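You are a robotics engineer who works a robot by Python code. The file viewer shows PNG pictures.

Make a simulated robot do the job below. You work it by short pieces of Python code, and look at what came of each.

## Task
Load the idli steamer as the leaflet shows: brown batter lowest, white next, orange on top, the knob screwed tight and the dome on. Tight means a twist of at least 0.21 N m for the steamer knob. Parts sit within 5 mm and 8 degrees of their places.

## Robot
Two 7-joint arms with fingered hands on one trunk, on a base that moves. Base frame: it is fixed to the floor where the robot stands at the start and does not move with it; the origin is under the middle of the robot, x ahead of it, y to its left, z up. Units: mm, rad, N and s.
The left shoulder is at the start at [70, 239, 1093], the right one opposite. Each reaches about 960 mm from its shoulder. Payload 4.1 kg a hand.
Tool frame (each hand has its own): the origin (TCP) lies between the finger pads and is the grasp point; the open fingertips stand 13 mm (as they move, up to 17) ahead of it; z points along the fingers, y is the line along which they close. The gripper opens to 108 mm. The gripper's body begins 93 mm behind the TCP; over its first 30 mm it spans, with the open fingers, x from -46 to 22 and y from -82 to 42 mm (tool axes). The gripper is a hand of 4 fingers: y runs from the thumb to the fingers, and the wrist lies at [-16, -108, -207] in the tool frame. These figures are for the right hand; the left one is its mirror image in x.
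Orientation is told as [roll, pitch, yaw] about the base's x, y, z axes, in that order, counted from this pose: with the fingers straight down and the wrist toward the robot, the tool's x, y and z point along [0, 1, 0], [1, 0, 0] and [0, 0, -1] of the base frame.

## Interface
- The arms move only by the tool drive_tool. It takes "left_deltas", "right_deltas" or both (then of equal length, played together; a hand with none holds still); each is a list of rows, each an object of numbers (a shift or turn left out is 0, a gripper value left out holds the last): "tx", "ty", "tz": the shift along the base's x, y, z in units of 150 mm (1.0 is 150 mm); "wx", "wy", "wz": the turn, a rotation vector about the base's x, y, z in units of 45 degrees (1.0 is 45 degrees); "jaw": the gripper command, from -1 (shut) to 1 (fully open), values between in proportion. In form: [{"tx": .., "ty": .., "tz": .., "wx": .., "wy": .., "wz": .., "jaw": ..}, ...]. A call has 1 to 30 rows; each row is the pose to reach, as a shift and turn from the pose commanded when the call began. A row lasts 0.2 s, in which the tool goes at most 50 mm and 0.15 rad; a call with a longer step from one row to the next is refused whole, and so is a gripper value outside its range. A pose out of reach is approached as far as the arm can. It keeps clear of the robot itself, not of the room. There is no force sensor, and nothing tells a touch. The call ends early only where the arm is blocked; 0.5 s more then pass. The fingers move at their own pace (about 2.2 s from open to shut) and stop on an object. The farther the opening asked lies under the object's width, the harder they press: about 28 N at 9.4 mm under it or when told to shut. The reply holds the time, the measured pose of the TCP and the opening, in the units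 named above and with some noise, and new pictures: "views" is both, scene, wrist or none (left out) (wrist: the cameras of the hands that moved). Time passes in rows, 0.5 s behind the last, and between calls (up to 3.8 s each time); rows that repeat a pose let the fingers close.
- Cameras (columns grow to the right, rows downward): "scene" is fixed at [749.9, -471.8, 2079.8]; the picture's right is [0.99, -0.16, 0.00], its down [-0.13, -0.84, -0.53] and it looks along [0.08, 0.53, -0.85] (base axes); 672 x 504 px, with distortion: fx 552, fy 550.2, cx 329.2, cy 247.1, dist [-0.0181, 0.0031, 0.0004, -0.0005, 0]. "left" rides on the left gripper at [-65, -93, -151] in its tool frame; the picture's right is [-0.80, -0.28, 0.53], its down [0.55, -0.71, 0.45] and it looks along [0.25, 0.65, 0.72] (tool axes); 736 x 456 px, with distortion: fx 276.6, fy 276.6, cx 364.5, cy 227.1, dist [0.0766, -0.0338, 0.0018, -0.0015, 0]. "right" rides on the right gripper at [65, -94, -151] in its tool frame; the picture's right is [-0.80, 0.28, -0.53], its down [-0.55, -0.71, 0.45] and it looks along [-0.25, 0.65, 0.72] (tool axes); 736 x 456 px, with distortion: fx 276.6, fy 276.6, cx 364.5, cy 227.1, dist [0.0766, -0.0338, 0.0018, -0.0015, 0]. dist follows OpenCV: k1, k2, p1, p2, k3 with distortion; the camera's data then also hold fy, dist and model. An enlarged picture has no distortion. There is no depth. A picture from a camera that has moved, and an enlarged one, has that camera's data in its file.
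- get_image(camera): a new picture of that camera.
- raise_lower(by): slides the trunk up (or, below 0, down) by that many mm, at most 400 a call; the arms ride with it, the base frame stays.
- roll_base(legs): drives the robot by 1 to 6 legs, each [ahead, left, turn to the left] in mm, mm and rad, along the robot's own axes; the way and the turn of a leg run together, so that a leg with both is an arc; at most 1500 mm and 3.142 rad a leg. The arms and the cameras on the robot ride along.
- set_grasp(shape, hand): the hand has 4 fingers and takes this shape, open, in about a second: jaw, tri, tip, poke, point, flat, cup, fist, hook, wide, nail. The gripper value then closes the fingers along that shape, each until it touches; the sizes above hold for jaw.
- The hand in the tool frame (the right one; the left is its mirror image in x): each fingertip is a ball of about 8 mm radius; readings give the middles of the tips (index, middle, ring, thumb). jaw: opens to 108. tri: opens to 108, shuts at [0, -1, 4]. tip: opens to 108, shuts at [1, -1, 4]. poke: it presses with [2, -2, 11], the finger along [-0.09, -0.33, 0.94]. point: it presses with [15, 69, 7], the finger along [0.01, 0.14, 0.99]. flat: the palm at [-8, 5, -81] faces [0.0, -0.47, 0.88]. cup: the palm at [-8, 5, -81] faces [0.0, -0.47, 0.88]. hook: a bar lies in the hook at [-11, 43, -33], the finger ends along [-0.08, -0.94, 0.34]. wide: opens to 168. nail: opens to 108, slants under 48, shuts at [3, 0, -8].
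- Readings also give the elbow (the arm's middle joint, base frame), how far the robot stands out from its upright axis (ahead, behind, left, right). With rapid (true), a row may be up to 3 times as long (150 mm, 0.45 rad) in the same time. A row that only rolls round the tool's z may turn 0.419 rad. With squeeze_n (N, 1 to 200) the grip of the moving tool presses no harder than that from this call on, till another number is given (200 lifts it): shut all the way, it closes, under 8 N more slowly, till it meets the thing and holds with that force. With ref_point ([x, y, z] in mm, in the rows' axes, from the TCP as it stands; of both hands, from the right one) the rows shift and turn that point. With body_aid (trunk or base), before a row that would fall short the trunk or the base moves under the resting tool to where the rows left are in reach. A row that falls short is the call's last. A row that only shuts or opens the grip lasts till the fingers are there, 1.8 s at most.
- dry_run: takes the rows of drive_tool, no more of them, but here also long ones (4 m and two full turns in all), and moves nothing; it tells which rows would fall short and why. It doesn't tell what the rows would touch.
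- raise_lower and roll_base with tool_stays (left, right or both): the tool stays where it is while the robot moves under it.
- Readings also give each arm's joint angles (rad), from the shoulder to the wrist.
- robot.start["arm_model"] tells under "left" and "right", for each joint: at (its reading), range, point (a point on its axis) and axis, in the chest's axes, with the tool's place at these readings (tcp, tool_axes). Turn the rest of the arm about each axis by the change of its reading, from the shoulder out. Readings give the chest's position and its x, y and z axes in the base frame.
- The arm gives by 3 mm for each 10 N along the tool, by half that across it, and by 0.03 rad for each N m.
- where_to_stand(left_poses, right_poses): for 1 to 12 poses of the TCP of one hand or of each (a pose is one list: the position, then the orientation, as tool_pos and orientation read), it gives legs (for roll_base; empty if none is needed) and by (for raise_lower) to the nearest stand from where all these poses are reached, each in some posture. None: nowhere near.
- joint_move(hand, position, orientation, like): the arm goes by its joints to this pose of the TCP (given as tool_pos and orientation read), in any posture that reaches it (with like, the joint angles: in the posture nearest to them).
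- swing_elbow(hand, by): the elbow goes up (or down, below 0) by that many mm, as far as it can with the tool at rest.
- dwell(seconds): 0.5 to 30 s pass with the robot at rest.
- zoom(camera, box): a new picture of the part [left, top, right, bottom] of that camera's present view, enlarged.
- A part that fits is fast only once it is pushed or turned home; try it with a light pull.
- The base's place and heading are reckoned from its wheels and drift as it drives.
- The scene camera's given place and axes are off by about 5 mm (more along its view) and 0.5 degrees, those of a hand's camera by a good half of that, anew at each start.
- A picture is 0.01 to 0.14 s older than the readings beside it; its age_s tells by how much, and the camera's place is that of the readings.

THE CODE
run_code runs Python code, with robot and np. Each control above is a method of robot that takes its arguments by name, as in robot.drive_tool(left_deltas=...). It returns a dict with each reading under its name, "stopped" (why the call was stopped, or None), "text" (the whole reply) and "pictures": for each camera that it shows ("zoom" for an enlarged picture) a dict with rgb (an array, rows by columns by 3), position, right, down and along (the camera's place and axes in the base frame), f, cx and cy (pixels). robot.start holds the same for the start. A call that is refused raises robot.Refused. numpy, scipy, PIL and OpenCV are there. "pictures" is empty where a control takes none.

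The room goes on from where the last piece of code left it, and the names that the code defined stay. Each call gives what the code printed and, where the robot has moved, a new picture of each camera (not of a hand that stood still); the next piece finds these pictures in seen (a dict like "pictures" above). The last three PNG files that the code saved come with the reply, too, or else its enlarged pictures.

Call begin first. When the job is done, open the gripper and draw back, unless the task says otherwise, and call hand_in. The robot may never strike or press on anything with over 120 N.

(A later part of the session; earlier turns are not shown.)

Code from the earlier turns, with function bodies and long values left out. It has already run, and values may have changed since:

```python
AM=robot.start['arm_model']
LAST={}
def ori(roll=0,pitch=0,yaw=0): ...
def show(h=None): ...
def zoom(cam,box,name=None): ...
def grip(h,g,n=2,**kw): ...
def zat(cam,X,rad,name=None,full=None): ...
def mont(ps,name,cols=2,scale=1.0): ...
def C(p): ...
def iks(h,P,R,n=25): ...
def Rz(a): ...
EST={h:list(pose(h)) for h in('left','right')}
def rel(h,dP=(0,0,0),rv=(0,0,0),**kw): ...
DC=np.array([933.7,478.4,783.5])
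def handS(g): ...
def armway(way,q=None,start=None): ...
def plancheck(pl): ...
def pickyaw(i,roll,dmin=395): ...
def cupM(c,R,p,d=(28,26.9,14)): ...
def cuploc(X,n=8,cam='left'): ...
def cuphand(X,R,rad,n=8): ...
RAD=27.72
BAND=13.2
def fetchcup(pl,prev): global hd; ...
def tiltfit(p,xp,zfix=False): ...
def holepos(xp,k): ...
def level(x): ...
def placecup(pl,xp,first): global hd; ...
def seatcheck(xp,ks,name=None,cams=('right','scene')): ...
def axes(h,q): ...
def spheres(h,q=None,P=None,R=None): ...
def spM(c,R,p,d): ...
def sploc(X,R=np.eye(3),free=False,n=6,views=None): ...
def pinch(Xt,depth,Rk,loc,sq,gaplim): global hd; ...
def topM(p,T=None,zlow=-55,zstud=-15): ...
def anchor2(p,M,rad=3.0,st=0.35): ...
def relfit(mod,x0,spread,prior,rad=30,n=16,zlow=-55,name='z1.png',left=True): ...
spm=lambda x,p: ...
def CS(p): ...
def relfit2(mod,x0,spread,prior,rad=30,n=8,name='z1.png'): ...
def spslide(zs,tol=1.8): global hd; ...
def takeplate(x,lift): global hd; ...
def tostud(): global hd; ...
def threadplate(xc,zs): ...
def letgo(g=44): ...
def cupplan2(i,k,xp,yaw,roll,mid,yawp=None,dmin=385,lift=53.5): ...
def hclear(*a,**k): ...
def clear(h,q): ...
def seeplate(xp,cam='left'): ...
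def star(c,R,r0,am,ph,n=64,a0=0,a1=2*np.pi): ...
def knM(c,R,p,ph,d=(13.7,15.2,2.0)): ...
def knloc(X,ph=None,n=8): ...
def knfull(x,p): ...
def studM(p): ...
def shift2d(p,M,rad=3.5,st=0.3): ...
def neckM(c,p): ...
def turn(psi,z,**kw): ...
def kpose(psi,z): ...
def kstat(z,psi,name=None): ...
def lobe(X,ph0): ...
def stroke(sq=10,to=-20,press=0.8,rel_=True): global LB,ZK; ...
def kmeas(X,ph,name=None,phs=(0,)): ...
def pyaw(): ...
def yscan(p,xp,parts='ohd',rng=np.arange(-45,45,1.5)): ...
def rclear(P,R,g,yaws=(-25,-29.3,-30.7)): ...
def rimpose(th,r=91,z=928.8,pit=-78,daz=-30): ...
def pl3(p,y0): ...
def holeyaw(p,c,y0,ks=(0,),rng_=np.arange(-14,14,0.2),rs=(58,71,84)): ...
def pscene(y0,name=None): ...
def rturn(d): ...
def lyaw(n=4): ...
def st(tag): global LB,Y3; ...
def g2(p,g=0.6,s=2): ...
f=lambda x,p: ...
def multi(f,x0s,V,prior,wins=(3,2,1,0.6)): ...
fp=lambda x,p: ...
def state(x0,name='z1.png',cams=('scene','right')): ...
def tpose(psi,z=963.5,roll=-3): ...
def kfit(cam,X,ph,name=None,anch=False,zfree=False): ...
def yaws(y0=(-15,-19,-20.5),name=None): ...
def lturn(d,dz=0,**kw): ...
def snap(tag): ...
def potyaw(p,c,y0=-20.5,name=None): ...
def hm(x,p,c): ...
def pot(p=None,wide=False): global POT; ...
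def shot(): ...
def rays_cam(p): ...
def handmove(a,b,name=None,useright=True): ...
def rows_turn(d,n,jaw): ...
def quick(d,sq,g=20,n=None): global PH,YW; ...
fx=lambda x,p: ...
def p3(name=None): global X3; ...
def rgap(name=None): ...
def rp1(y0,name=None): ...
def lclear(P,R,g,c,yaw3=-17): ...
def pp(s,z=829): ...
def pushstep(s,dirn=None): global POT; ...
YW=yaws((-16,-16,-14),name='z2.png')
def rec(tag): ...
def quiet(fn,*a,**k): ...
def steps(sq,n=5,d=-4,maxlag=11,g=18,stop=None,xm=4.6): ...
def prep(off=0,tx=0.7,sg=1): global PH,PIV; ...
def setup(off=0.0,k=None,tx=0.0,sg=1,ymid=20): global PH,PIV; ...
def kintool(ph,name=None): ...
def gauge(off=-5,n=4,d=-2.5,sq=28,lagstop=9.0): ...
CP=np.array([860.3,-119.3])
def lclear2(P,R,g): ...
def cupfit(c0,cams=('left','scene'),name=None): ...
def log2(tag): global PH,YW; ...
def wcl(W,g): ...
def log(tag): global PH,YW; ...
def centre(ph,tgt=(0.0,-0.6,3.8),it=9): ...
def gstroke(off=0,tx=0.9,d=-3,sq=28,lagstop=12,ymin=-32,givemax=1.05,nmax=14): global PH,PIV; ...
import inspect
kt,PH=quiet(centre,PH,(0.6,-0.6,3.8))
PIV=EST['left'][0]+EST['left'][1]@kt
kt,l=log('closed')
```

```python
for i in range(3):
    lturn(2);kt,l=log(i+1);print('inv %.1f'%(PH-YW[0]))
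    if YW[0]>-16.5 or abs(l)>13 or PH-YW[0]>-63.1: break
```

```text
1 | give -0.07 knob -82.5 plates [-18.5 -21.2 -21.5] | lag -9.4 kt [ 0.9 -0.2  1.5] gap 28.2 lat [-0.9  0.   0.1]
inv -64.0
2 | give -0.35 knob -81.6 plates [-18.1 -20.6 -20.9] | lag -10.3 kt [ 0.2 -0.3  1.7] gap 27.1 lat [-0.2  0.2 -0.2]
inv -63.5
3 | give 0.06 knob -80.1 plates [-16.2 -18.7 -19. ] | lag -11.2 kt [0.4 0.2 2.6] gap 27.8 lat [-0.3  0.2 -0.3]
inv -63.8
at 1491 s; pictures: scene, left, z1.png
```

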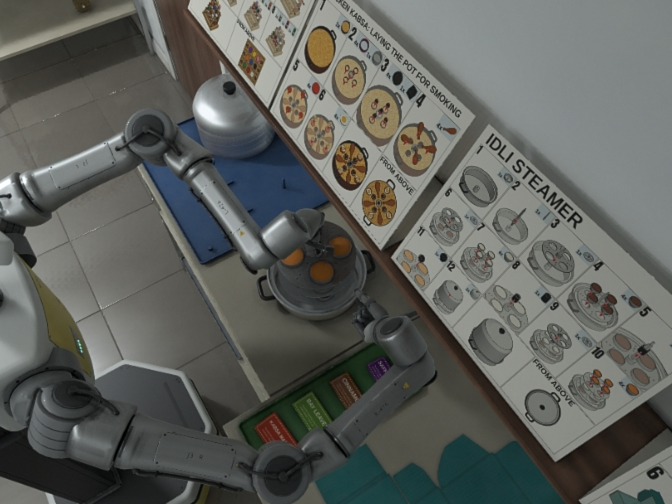

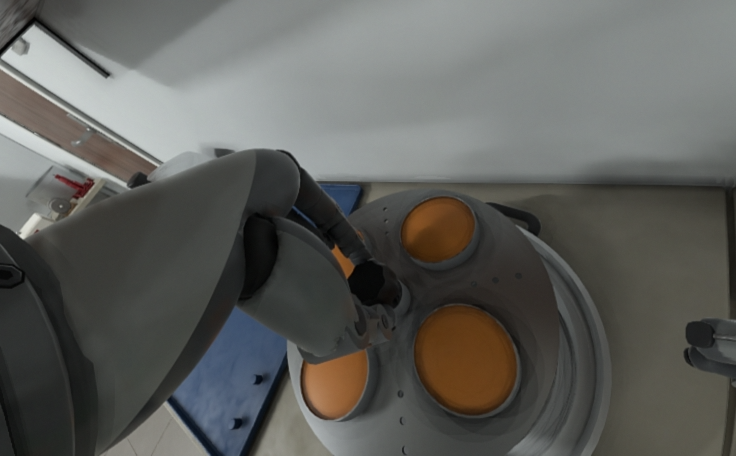

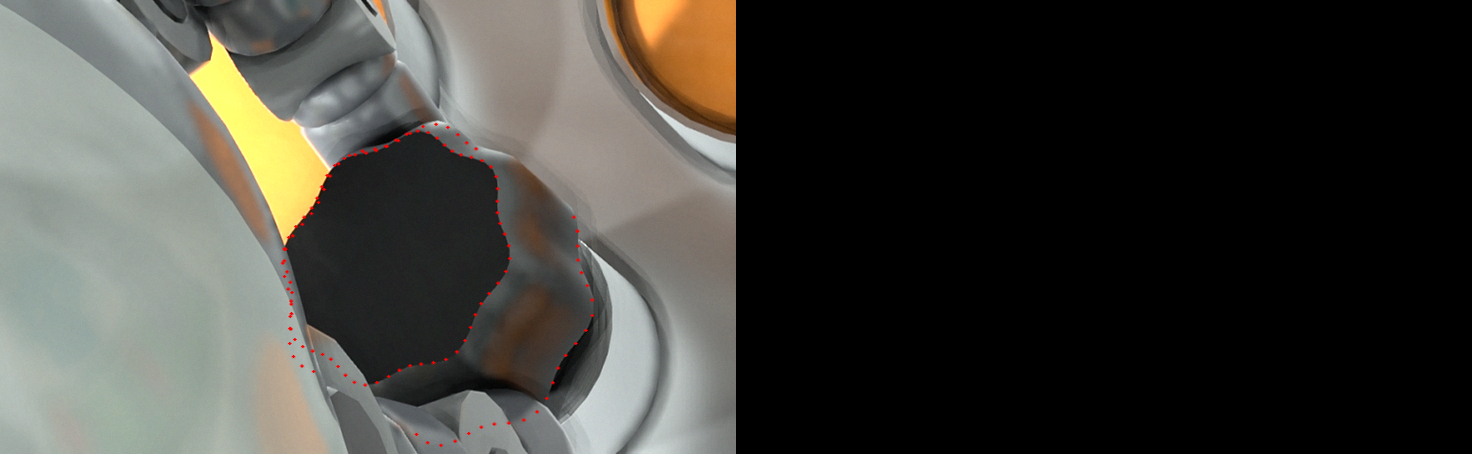

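```python
grip('left',44,n=1);kt,l=log('open');print('inv %.1f'%(PH-YW[0]));print(pot())
```

```text
open | give 0.12 knob -80.7 plates [-17.2 -19.4 -19.5] | lag -11.9 kt [1.6 1.  5.4] gap 44.2 lat [-0.9  1.2 -2.4]
inv -63.5
(array([ 859.65, -120.07,  -15.45]), np.float64(0.72))
at 1492 s; pictures: scene, left, z1.png
```

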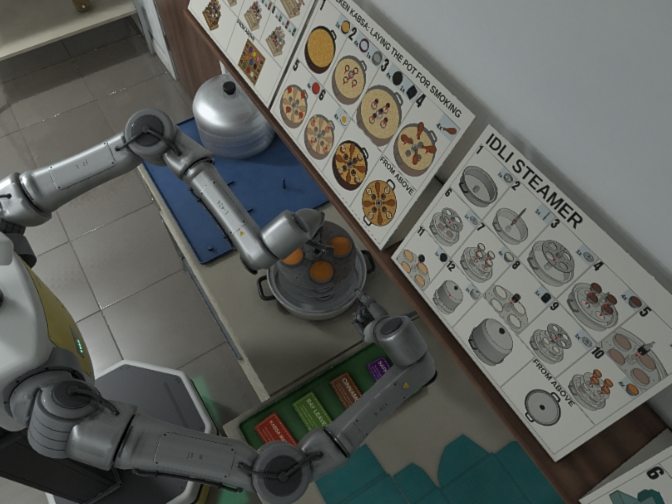

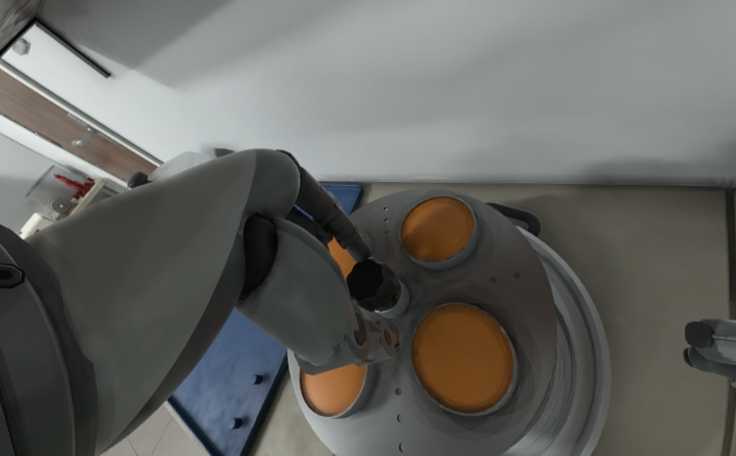

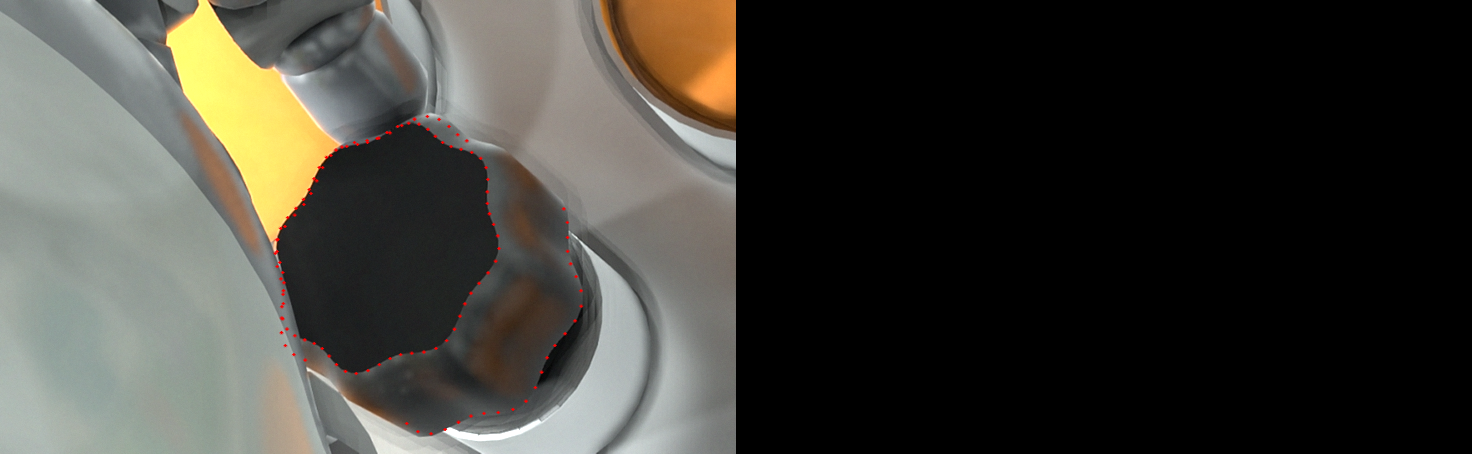

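```python
PIV=EST['left'][0]+EST['left'][1]@kt
lturn(-11);
for i in range(3):
    kt,l=log('open');print('inv',(PH-np.array(YW)).round(2))
```

```text
open | give -0.23 knob -80.5 plates [-17.  -19.3 -19.5] | lag -0.3 kt [1.6 1.3 3.8] gap 44.5 lat [-0.6  1.3 -1. ]
inv [-63.51 -61.22 -61.07]
open | give -0.23 knob -80.5 plates [-17.  -19.3 -19.5] | lag -0.3 kt [1.6 1.3 3.8] gap 44.5 lat [-0.6  1.3 -1. ]
inv [-63.43 -61.15 -60.99]
open | give -0.23 knob -80.4 plates [-17.  -19.3 -19.5] | lag -0.2 kt [1.6 1.3 3.8] gap 44.5 lat [-0.6  1.3 -1. ]
inv [-63.41 -61.12 -60.97]
at 1494 s; pictures: scene, left, z1.png
```

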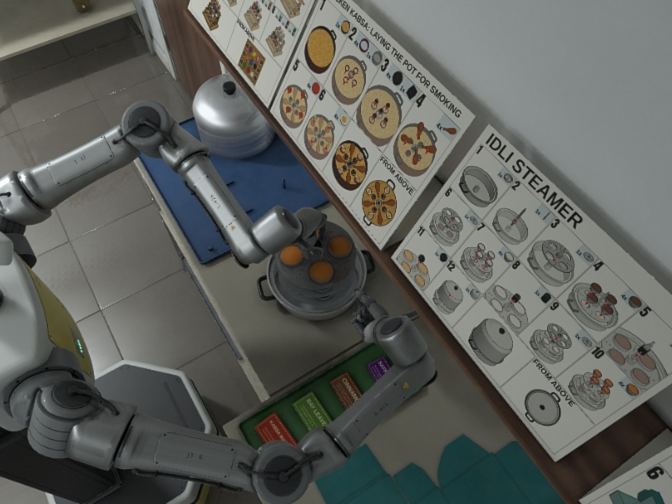

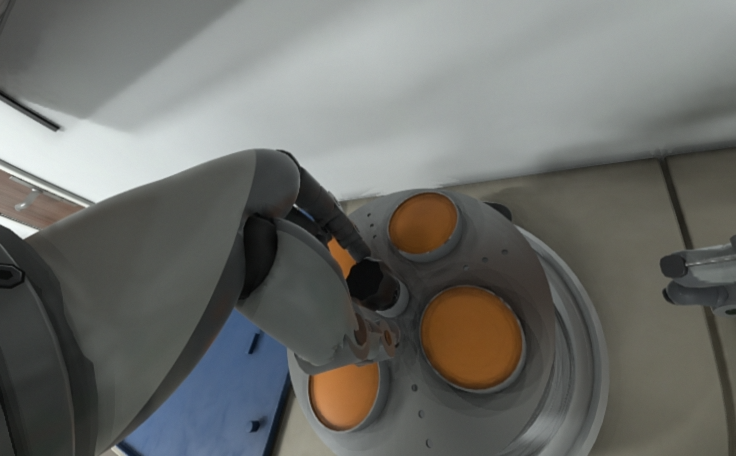

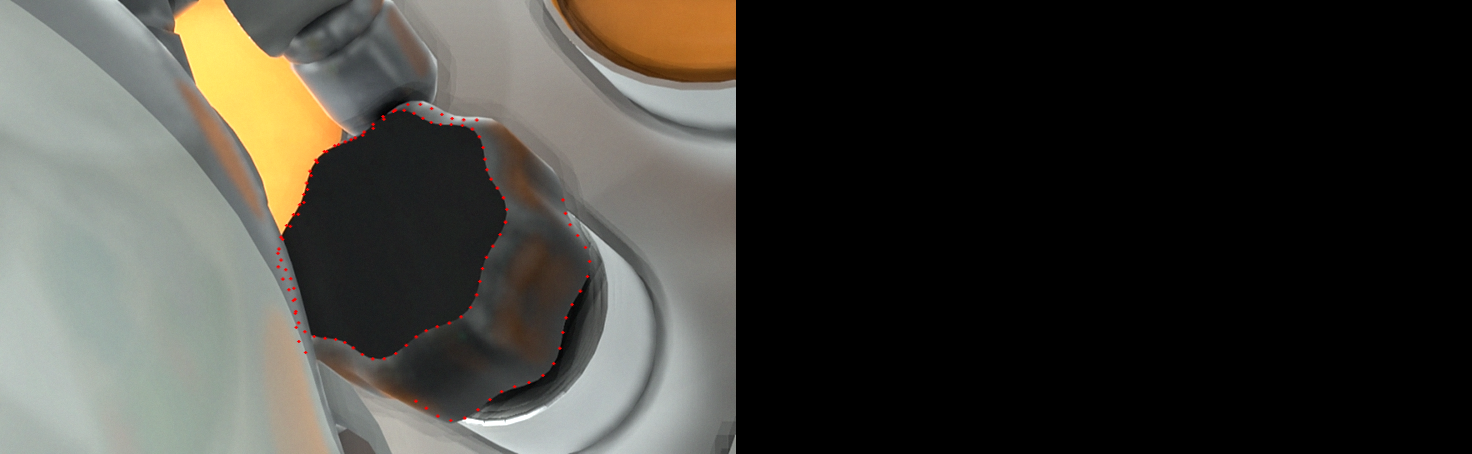

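```python
P,R=EST['left']
W=[(P+[0,0,35],R),(P+[-60,40,40],R)]
print(wcl(W,44),armway(W))
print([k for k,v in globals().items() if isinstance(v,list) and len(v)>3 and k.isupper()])
```

```text
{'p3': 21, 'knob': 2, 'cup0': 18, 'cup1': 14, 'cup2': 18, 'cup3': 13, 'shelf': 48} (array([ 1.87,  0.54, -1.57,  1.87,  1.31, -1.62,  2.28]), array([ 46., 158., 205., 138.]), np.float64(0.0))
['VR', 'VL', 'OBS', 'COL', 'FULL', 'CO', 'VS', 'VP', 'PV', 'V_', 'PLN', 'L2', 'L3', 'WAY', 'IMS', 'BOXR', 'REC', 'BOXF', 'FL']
at 1494 s; pictures: none, as the robot has not moved
```

```python
rel('left',[0,0,35],step=12);rel('left',[-60,40,5]);show('left')
M,xp,V=state(np.array([860.3,-119.3,930.3,0,0,-19.4]),name='z1.png')
seatcheck(M[0],'ABCD','z2.png')
```

```text
left [ 797.59  -77.83 1004.  ] [-3.09 -0.29 32.23] gap 44.5 tip q [ 1.89  0.55 -1.58  1.88  1.32 -1.61  2.29] elb [ 617.64  217.89 1276.7 ]
scene 0.85 [ 860.9 -117.8  927.2    0.3    0.   -19.5]
right 0.74 [ 860.2 -118.6  930.7    0.1   -0.   -19.5]
pot 0.71 [ 859.67 -120.    846.    128.63  124.41]
right plate [-0.64  2.56 -0.53  0.1  -2.05 -0.26] 0.46
scene plate [-0.01 -0.13  0.    0.03 -0.03  0.  ] 0.76
A rim - hole [-0.94 -2.79 16.51] tilt [-0.24  0.01] score 0.89
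B rim - hole [ 0.74 -2.65 16.23] tilt [ 0.04 -0.4 ] score 0.77
C rim - hole [ 0.74 -2.19 16.22] tilt [ 0.09 -0.2 ] score 0.88
D rim - hole [ 0.35 -0.7  16.33] tilt [-0.01 -0.32] score 0.90
at 1496 s; pictures: scene, left, z1.png, z2.png
```

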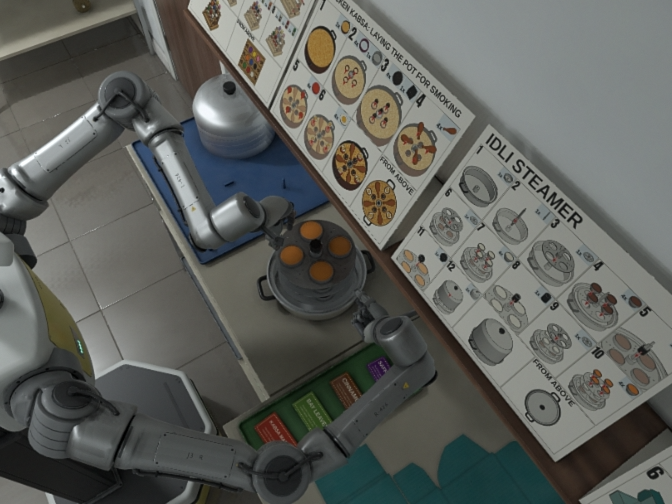

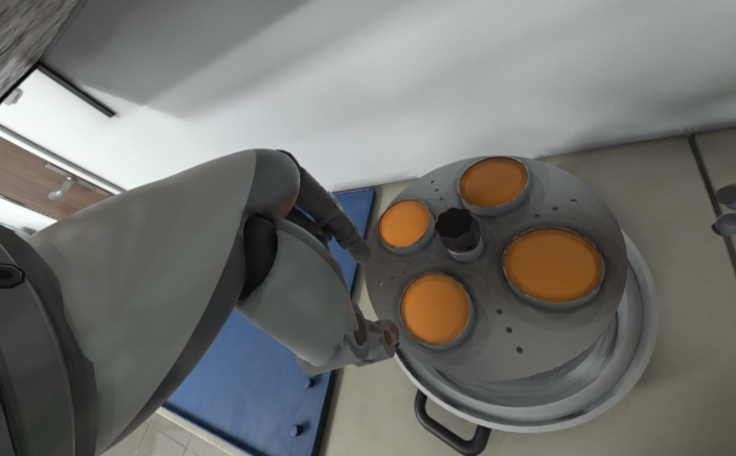

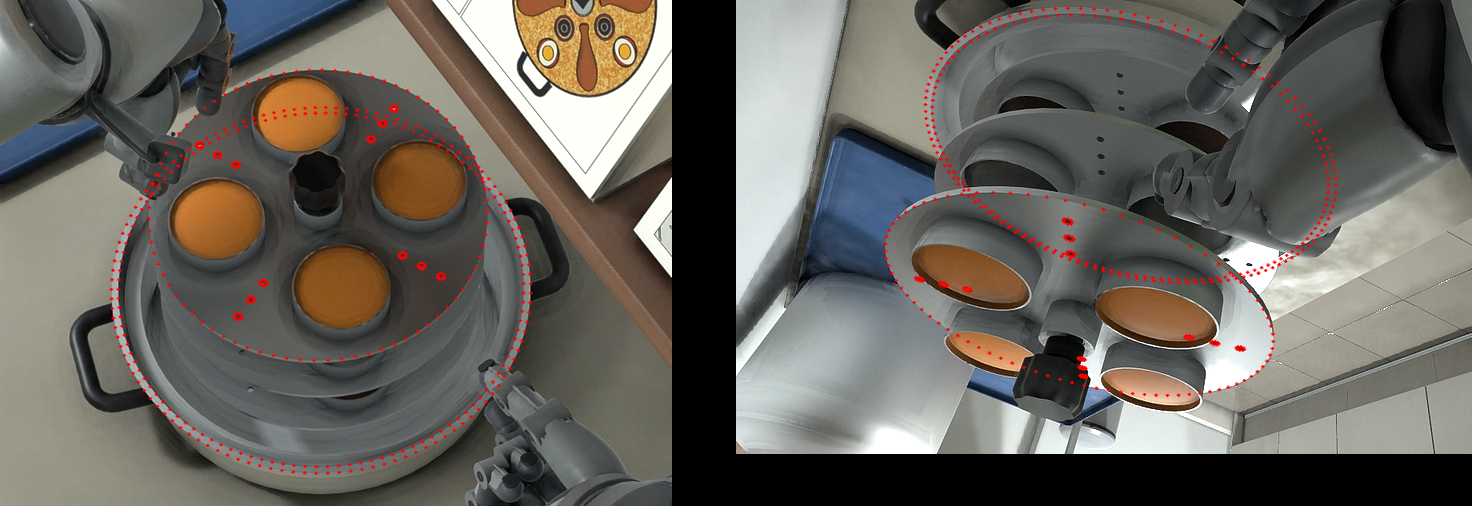

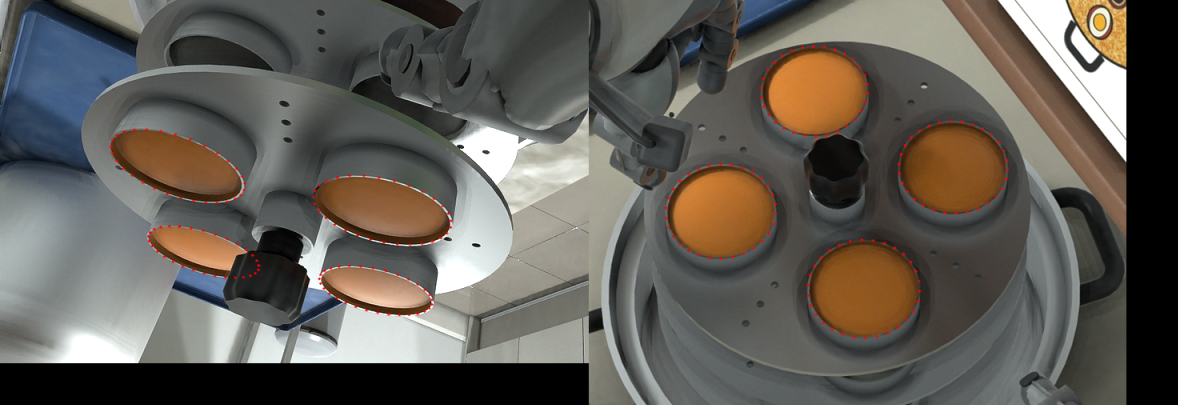

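```python
seatcheck(M[1],'ABCD')
pa=C(zat('right',np.r_[CP+[20,-20],875],110));pb=C(zat('left',np.r_[CP,880],130));pc=C(zat('scene',np.r_[CP+[-40,-50],870],70))
g2(pa,0.7,1.5).save('z1.png');g2(pc,0.7,1.4).save('z2.png')
print(RAD,BAND)
```

```text
right plate [-0.1   0.03  0.08  0.    0.02 -0.18] 0.64
scene plate [-0.36 -1.12 -0.04 -0.02  0.26 -0.06] 0.77
A rim - hole [-0.7  -0.92 13.22] tilt [ 0.08 -0.47] score 0.92
B rim - hole [ 1.19 -0.74 13.  ] tilt [ 0.04 -0.67] score 0.78
C rim - hole [ 1.04 -0.37 12.57] tilt [ 0.25 -0.54] score 0.83
D rim - hole [ 0.64  0.88 12.99] tilt [ 0.27 -0.23] score 0.91
27.72 13.2
at 1496 s; pictures: z1.png, z2.png
```

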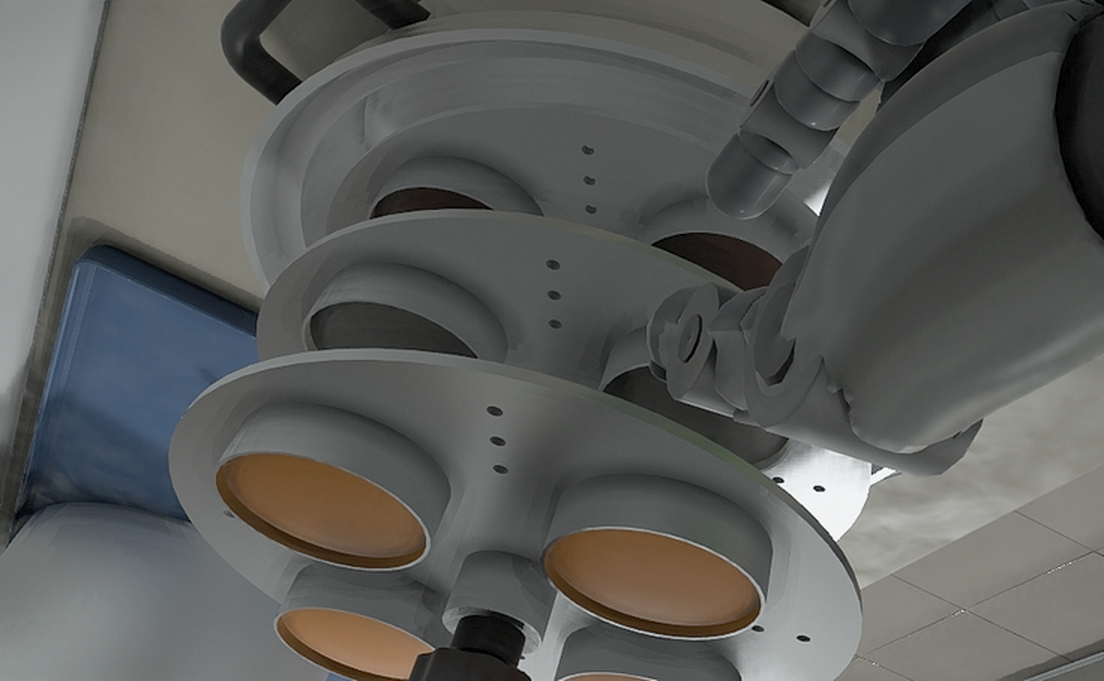

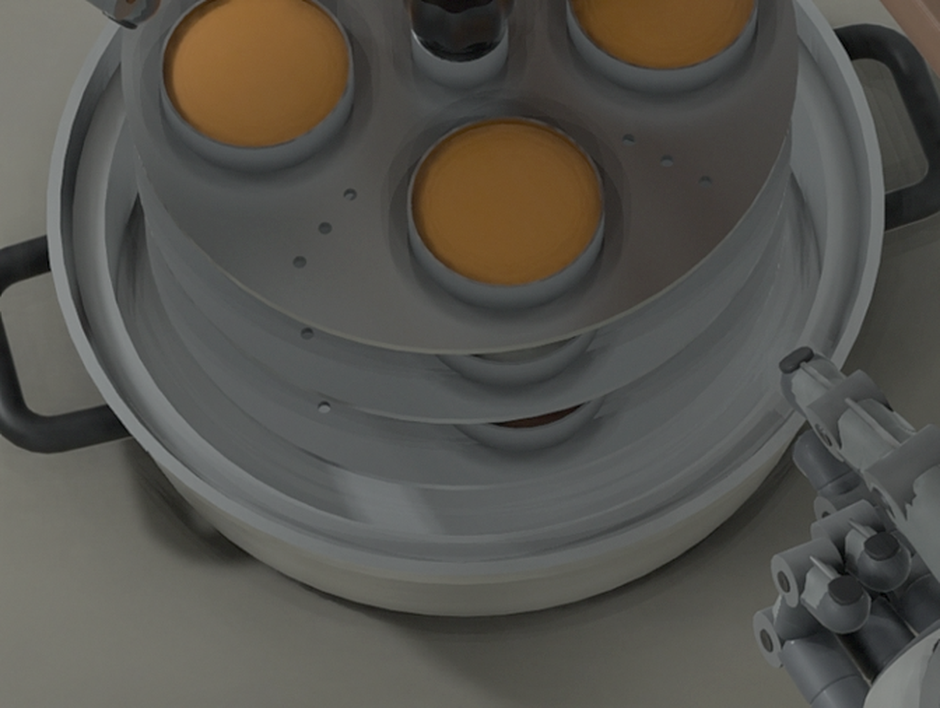

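```python
pa=C(zoom('scene',[415,270,585,440]));pb=C(zat('scene',np.r_[DC,880],150))
g2(pa,1.0,1.6).save('z1.png');g2(pb,1.0,1.6).save('z2.png')
```

```text
Traceback (most recent call last):
  File "code201", line 1, in <module>
    pa=C(zoom('scene',[415,270,585,440]));pb=C(zat('scene',np.r_[DC,880],150))
                                               ~~~^^^^^^^^^^^^^^^^^^^^^^^^^^^
  File "code10", line 6, in zat
    c=proj(p,X)[0]; d=(np.array(X)-p['position'])@p['along']
      ~~~~^^^^^
  File "code5", line 18, in proj
    Xc=(X-p['position'])@camR(p)
        ~^~~~~~~~~~~~~~
ValueError: operands could not be broadcast together with shapes (1,4) (3,)
at 1496 s; pictures: 4297_zoom.png
```

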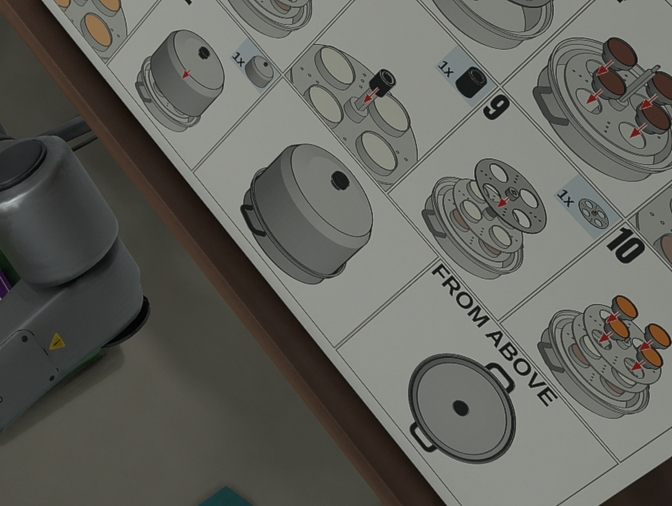

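```python
print(DC)
pa=C(zoom('scene',[440,305,540,380]));pb=C(zat('scene',np.r_[DC[:2],880],150));pc=C(zoom('scene',[492,368,592,443]))
mont([g2(pa,1.0,1.0),g2(pc,1.0,1.0)],'z1.png');g2(pb,1.0,1.6).save('z2.png')
```

```text
[933.7 478.4 783.5]
Traceback (most recent call last):
  File "code202", line 3, in <module>
    mont([g2(pa,1.0,1.0),g2(pc,1.0,1.0)],'z1.png');g2(pb,1.0,1.6).save('z2.png')
    ~~~~^^^^^^^^^^^^^^^^^^^^^^^^^^^^^^^^^^^^^^^^^^
  File "code10", line 13, in mont
    H=max(i.shape[0] for i in ims);W=max(i.shape[1] for i in ims)
  File "code10", line 13, in <genexpr>
    H=max(i.shape[0] for i in ims);W=max(i.shape[1] for i in ims)
          ^^^^^^^
AttributeError: 'Image' object has no attribute 'shape'. Did you mean: 'save'?
at 1496 s; pictures: 4299_zoom.png, 4301_zoom.png, 4302_zoom.png
```

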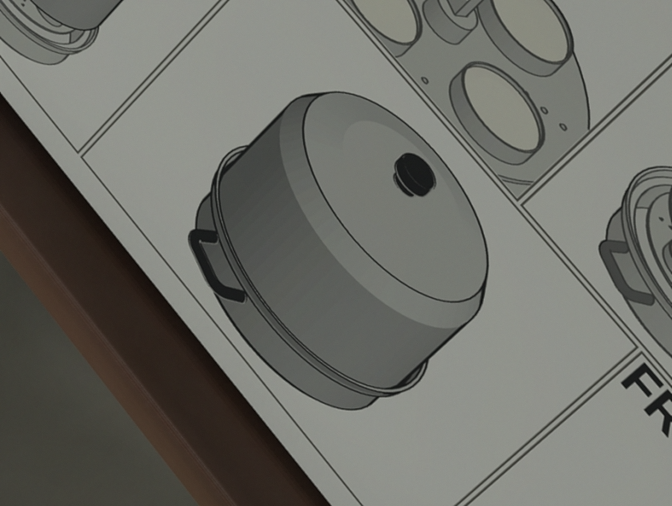

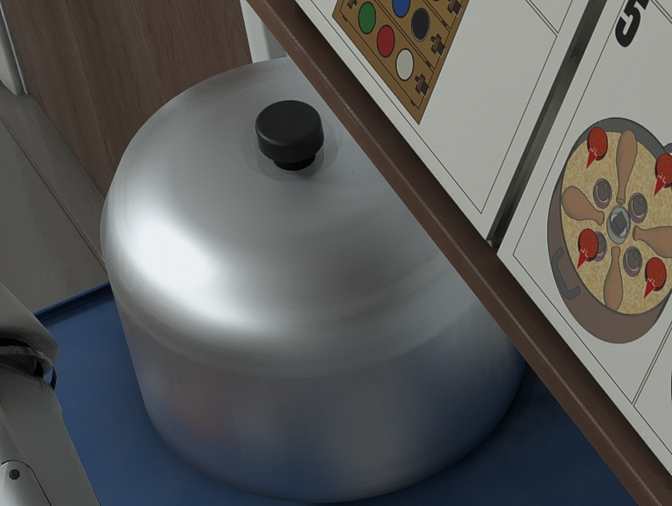

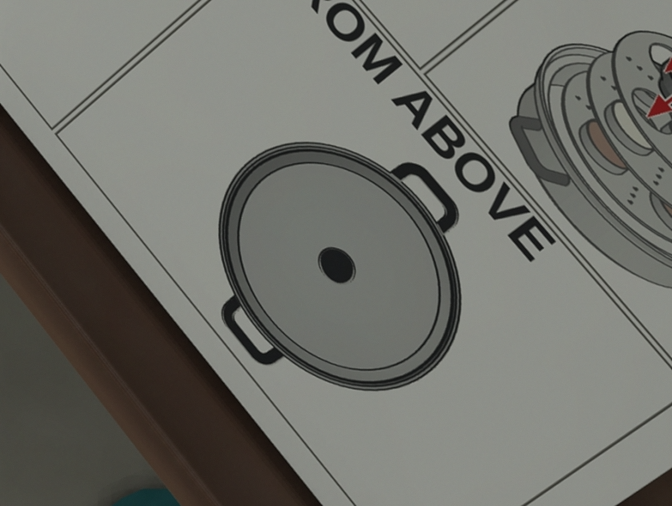

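```python
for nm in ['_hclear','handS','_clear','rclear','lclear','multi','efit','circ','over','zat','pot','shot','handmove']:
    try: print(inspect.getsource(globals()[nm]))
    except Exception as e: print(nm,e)
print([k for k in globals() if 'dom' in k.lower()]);print(LAST['left_fingertips'])
import PIL
PIL.Image.fromarray(seen['scene']['rgb']).save('z1.png')
```

```text
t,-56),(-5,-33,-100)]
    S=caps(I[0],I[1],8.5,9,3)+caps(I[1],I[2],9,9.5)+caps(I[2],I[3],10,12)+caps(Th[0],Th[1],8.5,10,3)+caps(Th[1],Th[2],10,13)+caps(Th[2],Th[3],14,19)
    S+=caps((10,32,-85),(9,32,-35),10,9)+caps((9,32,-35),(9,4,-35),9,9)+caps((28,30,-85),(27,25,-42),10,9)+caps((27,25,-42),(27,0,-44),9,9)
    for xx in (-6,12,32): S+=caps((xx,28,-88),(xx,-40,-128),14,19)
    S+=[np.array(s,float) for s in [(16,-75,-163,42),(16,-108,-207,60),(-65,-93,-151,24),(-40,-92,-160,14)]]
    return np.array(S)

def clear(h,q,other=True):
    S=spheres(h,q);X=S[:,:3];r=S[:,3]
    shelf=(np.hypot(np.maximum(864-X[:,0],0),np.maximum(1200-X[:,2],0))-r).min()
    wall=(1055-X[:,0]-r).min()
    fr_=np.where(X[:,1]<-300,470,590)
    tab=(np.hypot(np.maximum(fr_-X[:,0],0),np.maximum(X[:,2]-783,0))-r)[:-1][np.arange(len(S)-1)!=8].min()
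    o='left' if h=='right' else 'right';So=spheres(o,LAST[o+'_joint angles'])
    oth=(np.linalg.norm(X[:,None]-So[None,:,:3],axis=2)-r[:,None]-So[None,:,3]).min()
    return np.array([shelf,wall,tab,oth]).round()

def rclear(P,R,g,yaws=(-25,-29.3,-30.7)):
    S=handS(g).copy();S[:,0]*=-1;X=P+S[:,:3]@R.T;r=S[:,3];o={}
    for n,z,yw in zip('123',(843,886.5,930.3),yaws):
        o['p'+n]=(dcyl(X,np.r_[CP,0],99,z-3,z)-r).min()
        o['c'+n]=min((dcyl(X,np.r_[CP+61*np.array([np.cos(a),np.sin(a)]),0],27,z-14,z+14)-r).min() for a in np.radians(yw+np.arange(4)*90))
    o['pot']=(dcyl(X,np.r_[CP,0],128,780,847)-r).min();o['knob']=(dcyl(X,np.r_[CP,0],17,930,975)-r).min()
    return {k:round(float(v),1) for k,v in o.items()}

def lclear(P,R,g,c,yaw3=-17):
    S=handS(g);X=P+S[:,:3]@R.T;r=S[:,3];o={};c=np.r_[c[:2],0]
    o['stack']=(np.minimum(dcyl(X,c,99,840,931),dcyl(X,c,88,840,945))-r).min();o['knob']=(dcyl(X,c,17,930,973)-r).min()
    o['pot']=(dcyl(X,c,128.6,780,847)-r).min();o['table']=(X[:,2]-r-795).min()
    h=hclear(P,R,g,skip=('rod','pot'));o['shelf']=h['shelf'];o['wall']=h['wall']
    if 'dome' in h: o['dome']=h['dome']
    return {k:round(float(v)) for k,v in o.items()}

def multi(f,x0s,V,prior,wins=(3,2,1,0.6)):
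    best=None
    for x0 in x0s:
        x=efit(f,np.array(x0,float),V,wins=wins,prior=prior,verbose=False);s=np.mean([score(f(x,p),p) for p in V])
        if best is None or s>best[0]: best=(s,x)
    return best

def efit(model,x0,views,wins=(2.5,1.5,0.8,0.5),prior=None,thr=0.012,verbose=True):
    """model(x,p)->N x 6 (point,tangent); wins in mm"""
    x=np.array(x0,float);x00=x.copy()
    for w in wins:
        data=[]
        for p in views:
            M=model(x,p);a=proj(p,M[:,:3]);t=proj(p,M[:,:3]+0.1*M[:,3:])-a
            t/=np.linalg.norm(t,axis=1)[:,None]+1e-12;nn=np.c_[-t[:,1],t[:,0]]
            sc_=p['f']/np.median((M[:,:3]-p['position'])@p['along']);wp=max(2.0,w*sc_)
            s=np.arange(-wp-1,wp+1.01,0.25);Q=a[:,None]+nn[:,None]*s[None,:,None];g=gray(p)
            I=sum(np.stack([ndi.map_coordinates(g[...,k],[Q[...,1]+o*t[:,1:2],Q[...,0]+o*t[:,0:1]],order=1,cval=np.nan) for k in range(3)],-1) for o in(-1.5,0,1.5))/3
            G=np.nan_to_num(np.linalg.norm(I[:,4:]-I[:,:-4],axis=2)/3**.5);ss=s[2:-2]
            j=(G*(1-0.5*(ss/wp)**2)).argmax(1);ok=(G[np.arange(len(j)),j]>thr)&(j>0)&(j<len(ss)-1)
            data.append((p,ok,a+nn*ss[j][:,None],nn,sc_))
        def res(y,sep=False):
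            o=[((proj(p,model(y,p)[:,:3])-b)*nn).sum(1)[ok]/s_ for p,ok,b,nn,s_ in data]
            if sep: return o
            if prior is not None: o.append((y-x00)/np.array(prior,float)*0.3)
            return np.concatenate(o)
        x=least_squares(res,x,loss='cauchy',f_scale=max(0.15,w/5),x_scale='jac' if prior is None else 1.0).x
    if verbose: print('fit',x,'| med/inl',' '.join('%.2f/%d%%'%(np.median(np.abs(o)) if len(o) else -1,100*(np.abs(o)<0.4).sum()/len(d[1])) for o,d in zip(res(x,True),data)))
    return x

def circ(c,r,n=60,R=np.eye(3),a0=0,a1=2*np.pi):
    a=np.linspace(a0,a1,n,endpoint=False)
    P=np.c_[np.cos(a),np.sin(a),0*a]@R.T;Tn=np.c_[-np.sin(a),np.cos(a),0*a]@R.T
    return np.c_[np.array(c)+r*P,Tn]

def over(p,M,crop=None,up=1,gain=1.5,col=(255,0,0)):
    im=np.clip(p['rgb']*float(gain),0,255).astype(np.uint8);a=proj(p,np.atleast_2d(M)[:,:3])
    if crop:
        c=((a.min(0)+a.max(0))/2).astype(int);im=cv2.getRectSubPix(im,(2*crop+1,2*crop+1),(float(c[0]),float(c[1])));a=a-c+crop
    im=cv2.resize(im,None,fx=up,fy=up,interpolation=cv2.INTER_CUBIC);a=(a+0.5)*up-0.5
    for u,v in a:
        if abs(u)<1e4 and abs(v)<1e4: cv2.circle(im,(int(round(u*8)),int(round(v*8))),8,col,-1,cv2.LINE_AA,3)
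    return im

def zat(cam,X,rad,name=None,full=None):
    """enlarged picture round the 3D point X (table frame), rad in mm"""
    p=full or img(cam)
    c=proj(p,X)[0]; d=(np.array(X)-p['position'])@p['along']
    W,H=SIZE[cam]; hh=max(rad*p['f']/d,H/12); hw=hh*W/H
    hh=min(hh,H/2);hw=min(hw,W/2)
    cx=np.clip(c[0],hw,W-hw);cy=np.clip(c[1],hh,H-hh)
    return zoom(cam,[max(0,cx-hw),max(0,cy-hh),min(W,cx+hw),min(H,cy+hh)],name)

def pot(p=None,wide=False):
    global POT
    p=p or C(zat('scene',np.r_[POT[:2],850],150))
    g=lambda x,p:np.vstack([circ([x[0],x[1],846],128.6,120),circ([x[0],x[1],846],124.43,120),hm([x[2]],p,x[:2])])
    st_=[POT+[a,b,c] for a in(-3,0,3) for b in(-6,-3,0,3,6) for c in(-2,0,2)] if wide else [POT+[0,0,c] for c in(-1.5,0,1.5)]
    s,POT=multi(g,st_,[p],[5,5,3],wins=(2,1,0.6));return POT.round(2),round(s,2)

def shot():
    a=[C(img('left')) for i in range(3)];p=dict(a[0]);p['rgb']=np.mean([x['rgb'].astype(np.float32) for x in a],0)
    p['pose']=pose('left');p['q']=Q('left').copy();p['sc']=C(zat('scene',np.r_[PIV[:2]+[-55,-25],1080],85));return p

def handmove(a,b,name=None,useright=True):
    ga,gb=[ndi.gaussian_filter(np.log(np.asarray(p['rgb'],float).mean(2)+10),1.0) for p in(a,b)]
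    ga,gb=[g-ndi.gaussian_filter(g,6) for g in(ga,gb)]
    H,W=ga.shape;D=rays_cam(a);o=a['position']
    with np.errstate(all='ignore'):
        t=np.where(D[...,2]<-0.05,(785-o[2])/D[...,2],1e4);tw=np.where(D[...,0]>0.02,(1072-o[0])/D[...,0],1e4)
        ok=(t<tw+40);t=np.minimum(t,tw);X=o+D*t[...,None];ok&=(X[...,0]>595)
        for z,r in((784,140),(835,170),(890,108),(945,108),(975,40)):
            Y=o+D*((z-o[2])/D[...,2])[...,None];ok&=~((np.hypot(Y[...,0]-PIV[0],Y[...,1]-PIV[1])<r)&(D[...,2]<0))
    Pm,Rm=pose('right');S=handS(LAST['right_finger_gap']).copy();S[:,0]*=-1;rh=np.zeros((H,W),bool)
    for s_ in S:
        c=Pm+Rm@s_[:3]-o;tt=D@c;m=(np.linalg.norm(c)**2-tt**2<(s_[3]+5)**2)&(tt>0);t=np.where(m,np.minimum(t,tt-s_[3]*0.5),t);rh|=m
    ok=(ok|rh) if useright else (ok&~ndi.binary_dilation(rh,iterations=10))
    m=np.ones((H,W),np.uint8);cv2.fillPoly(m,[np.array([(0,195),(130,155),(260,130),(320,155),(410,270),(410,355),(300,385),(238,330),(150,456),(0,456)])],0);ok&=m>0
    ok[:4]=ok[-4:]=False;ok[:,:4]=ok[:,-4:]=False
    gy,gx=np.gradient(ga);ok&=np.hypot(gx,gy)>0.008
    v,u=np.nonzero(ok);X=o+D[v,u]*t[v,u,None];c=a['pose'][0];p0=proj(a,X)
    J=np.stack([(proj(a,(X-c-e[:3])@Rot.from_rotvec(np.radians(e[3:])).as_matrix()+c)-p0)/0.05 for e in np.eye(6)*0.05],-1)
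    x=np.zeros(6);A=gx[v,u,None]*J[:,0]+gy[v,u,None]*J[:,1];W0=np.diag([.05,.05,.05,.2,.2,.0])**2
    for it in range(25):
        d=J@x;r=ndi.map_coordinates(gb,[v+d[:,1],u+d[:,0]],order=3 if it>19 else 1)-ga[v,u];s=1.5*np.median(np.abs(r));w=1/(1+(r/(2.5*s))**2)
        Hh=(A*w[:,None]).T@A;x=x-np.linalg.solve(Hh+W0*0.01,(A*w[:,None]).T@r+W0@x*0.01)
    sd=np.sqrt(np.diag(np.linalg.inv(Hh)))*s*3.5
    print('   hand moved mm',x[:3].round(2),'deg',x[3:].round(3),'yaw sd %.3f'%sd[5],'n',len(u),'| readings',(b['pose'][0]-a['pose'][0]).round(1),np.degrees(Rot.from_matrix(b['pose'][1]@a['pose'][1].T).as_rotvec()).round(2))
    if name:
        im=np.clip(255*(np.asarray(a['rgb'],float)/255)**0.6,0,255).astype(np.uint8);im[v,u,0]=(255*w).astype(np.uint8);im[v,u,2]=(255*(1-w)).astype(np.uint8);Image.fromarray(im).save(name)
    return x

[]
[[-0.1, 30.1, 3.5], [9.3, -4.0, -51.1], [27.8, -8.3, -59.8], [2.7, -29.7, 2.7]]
at 1496 s; pictures: z1.png
```

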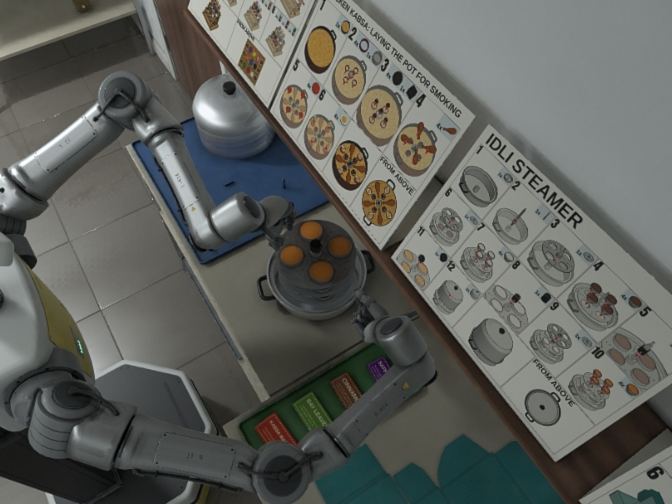

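```python
PROF=np.array([(120,0),(120,121),(108,147),(68,163),(12,166)],float)
def ddome(X,c):
    r=np.hypot(X[:,0]-c[0],X[:,1]-c[1]);z=X[:,2]-c[2];Pp=np.c_[r,z];d=np.full(len(X),1e9)
    for a,b in zip(PROF[:-1],PROF[1:]):
        t=np.clip((Pp-a)@(b-a)/((b-a)@(b-a)),0,1);d=np.minimum(d,np.linalg.norm(Pp-a-t[:,None]*(b-a),axis=1))
    ins=(r<120)&(z>0)&(z<np.interp(r,PROF[::-1,0][:-1],PROF[::-1,1][:-1]))
    return np.where(ins,-d,d)
def dshelf(X): return np.hypot(np.maximum(866-X[:,0],0),np.maximum(1203-X[:,2],0))
KD_=np.array([1.0,0,3.5])  # grasp point in tool
def dpose(c,yaw,roll,h=185.5):
    R=Rz(yaw)@ori(roll,0,0);return np.array(c,float)+[0,0,h]-R@KD_,R
for roll in(-30,-40,-45,-50,-55,-60):
    o=[]
    for g in(36,56):
        P,R=dpose(DC,90,roll);S=handS(g);X=P+S[:,:3]@R.T;d=ddome(X,DC)-S[:,3];o.append((round(d[:1].min()),round(np.sort(d)[2]),round(d[-40:].min())))
    s=[]
    for yaw in(90,75,60,45):
        P,R=dpose([860.5,-119.3,962],yaw,roll);S=handS(36);X=P+S[:,:3]@R.T;s.append(round((dshelf(X)-S[:,3]).min()))
    s2=[]
    for yaw in(105,90,75):
        P,R=dpose(DC+[0,0,30],yaw,roll);S=handS(56);X=P+S[:,:3]@R.T;s2.append(round((dshelf(X)-S[:,3]).min()))
    print(roll,'dome',o,'shelf at pot',s,'at tray',s2)
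PIL.Image.fromarray(seen['left']['rgb']).save('z1.png')
```

```text
-30 dome [(12, 18, 39), (12, 18, 39)] shelf at pot [2, 8, -1, -11] at tray [-25, -2, 13]
-40 dome [(12, 17, 31), (13, 18, 31)] shelf at pot [27, 17, 7, -5] at tray [10, 19, 19]
-45 dome [(12, 17, 27), (13, 18, 27)] shelf at pot [31, 22, 11, 0] at tray [24, 24, 27]
-50 dome [(12, 17, 22), (13, 17, 22)] shelf at pot [34, 26, 15, 4] at tray [30, 31, 38]
-55 dome [(12, 16, 18), (13, 17, 18)] shelf at pot [37, 29, 20, 9] at tray [37, 41, 50]
-60 dome [(12, 13, 13), (13, 13, 13)] shelf at pot [40, 33, 24, 14] at tray [46, 53, 64]
at 1496 s; pictures: z1.png
```

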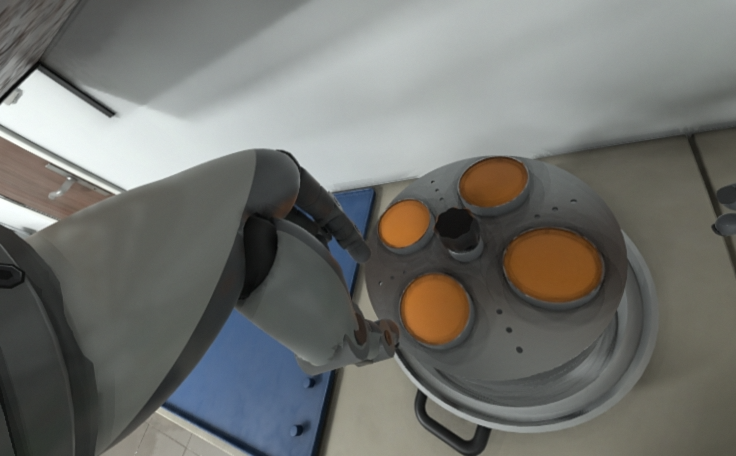

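```python
PC=np.array([860.5,-119.3])
keys={'pick':DC,'out':[800,430,860],'mid':[800,200,990],'over':[800,-119,990],'top':[*PC,962],'seat':[*PC,835]}
print(np.array(AM['left']['range']).round(2).tolist())
for k in('pick','over','top','seat'):
    print(k);P,R=dpose(keys[k],90,-52);o=iks('left',P,R,20)
PIL.Image.fromarray(seen['scene']['rgb']).resize((336,252)).save('z1.png')
```

```text
[[-1.15, 2.97], [-0.4, 2.57], [-2.57, 2.57], [0.03, 2.51], [-2.86, 2.86], [-2.01, 2.01], [-3.0, 3.0]]
pick
m 0.61 [ 0.67  0.34  0.22  1.57 -0.37 -1.4   1.67] elb [516. 301. 865.] wr [ 758.  370. 1087.]
m 0.54 [ 0.64  0.96 -0.47  1.68  0.14 -1.47  2.37] elb [459. 479. 970.] wr [ 758.  370. 1087.]
m 0.42 [ 0.9   0.02  0.71  1.53 -0.67 -1.18  1.26] elb [564. 175. 898.] wr [ 758.  370. 1087.]
m 0.40 [ 1.42  1.35 -1.51  1.53 -2.46  1.15 -0.43] elb [ 475.  502. 1205.] wr [ 759.  370. 1087.]
m 0.37 [ 0.96 -0.03  0.81  1.52 -0.71 -1.13  1.19] elb [572. 155. 912.] wr [ 758.  370. 1087.]
m 0.33 [ 1.22  1.35 -1.21  1.54 -2.53  1.22 -0.54] elb [ 467.  513. 1168.] wr [ 759.  370. 1087.]
over
m 0.26 [ 2.67  0.14 -2.3   1.3  -1.13  1.38 -0.1 ] elb [ 441.    5. 1443.] wr [ 625. -227. 1293.]
m 0.22 [ 2.54  0.26 -1.98  1.71  1.76 -1.57 -2.78] elb [ 481.   50. 1437.] wr [ 625. -227. 1293.]
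m 0.05 [ 2.23  0.34 -1.64  1.72  1.5  -1.95 -2.76] elb [ 563.  102. 1372.] wr [ 625. -227. 1293.]
m 0.04 [ 2.21  0.31 -1.56  1.3  -1.84  1.97 -0.05] elb [ 566.   92. 1364.] wr [ 625. -227. 1293.]
m 0.01 [ 2.19  0.34 -1.6   1.72  1.46 -2.   -2.77] elb [ 572.  106. 1361.] wr [ 625. -227. 1293.]
m 0.01 [ 2.18  0.31 -1.52  1.3  -1.87  2.   -0.06] elb [ 571.   94. 1357.] wr [ 625. -227. 1293.]
top
m 0.39 [ 2.44  0.15 -2.17  1.12 -1.36  1.48 -0.12] elb [ 511.   23. 1395.] wr [ 685. -228. 1265.]
m 0.10 [ 2.12  0.29 -1.67  1.55  1.35 -1.91 -2.87] elb [ 588.   96. 1329.] wr [ 685. -227. 1265.]
m 0.02 [ 2.05  0.3  -1.59  1.54  1.27 -1.98 -2.9 ] elb [ 600.  103. 1309.] wr [ 685. -227. 1265.]
m 0.01 [ 2.03  0.26 -1.4   1.15 -2.13  2.   -0.2 ] elb [ 601.   92. 1301.] wr [ 685. -228. 1265.]
m 0.01 [ 2.04  0.29 -1.58  1.54  1.25 -2.   -2.9 ] elb [ 602.  104. 1304.] wr [ 685. -227. 1265.]
m 0.01 [ 2.03  0.26 -1.4   1.15 -2.13  2.   -0.2 ] elb [ 601.   92. 1301.] wr [ 685. -228. 1265.]
seat
m 0.02 [ 1.84  0.22 -1.64  1.59  1.12 -1.99 -2.75] elb [ 628.  101. 1221.] wr [ 685. -227. 1138.]
m 0.01 [ 2.47 -0.12 -2.56  1.19 -1.03  1.14  0.01] elb [ 489.  -56. 1345.] wr [ 685. -228. 1138.]
m 0.01 [ 1.81  0.19 -1.41  1.22 -2.27  2.   -0.05] elb [ 627.   92. 1214.] wr [ 685. -228. 1138.]
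m 0.01 [ 1.81  0.19 -1.41  1.22 -2.27  2.   -0.05] elb [ 627.   92. 1214.] wr [ 685. -228. 1138.]
at 1496 s; pictures: z1.png
```

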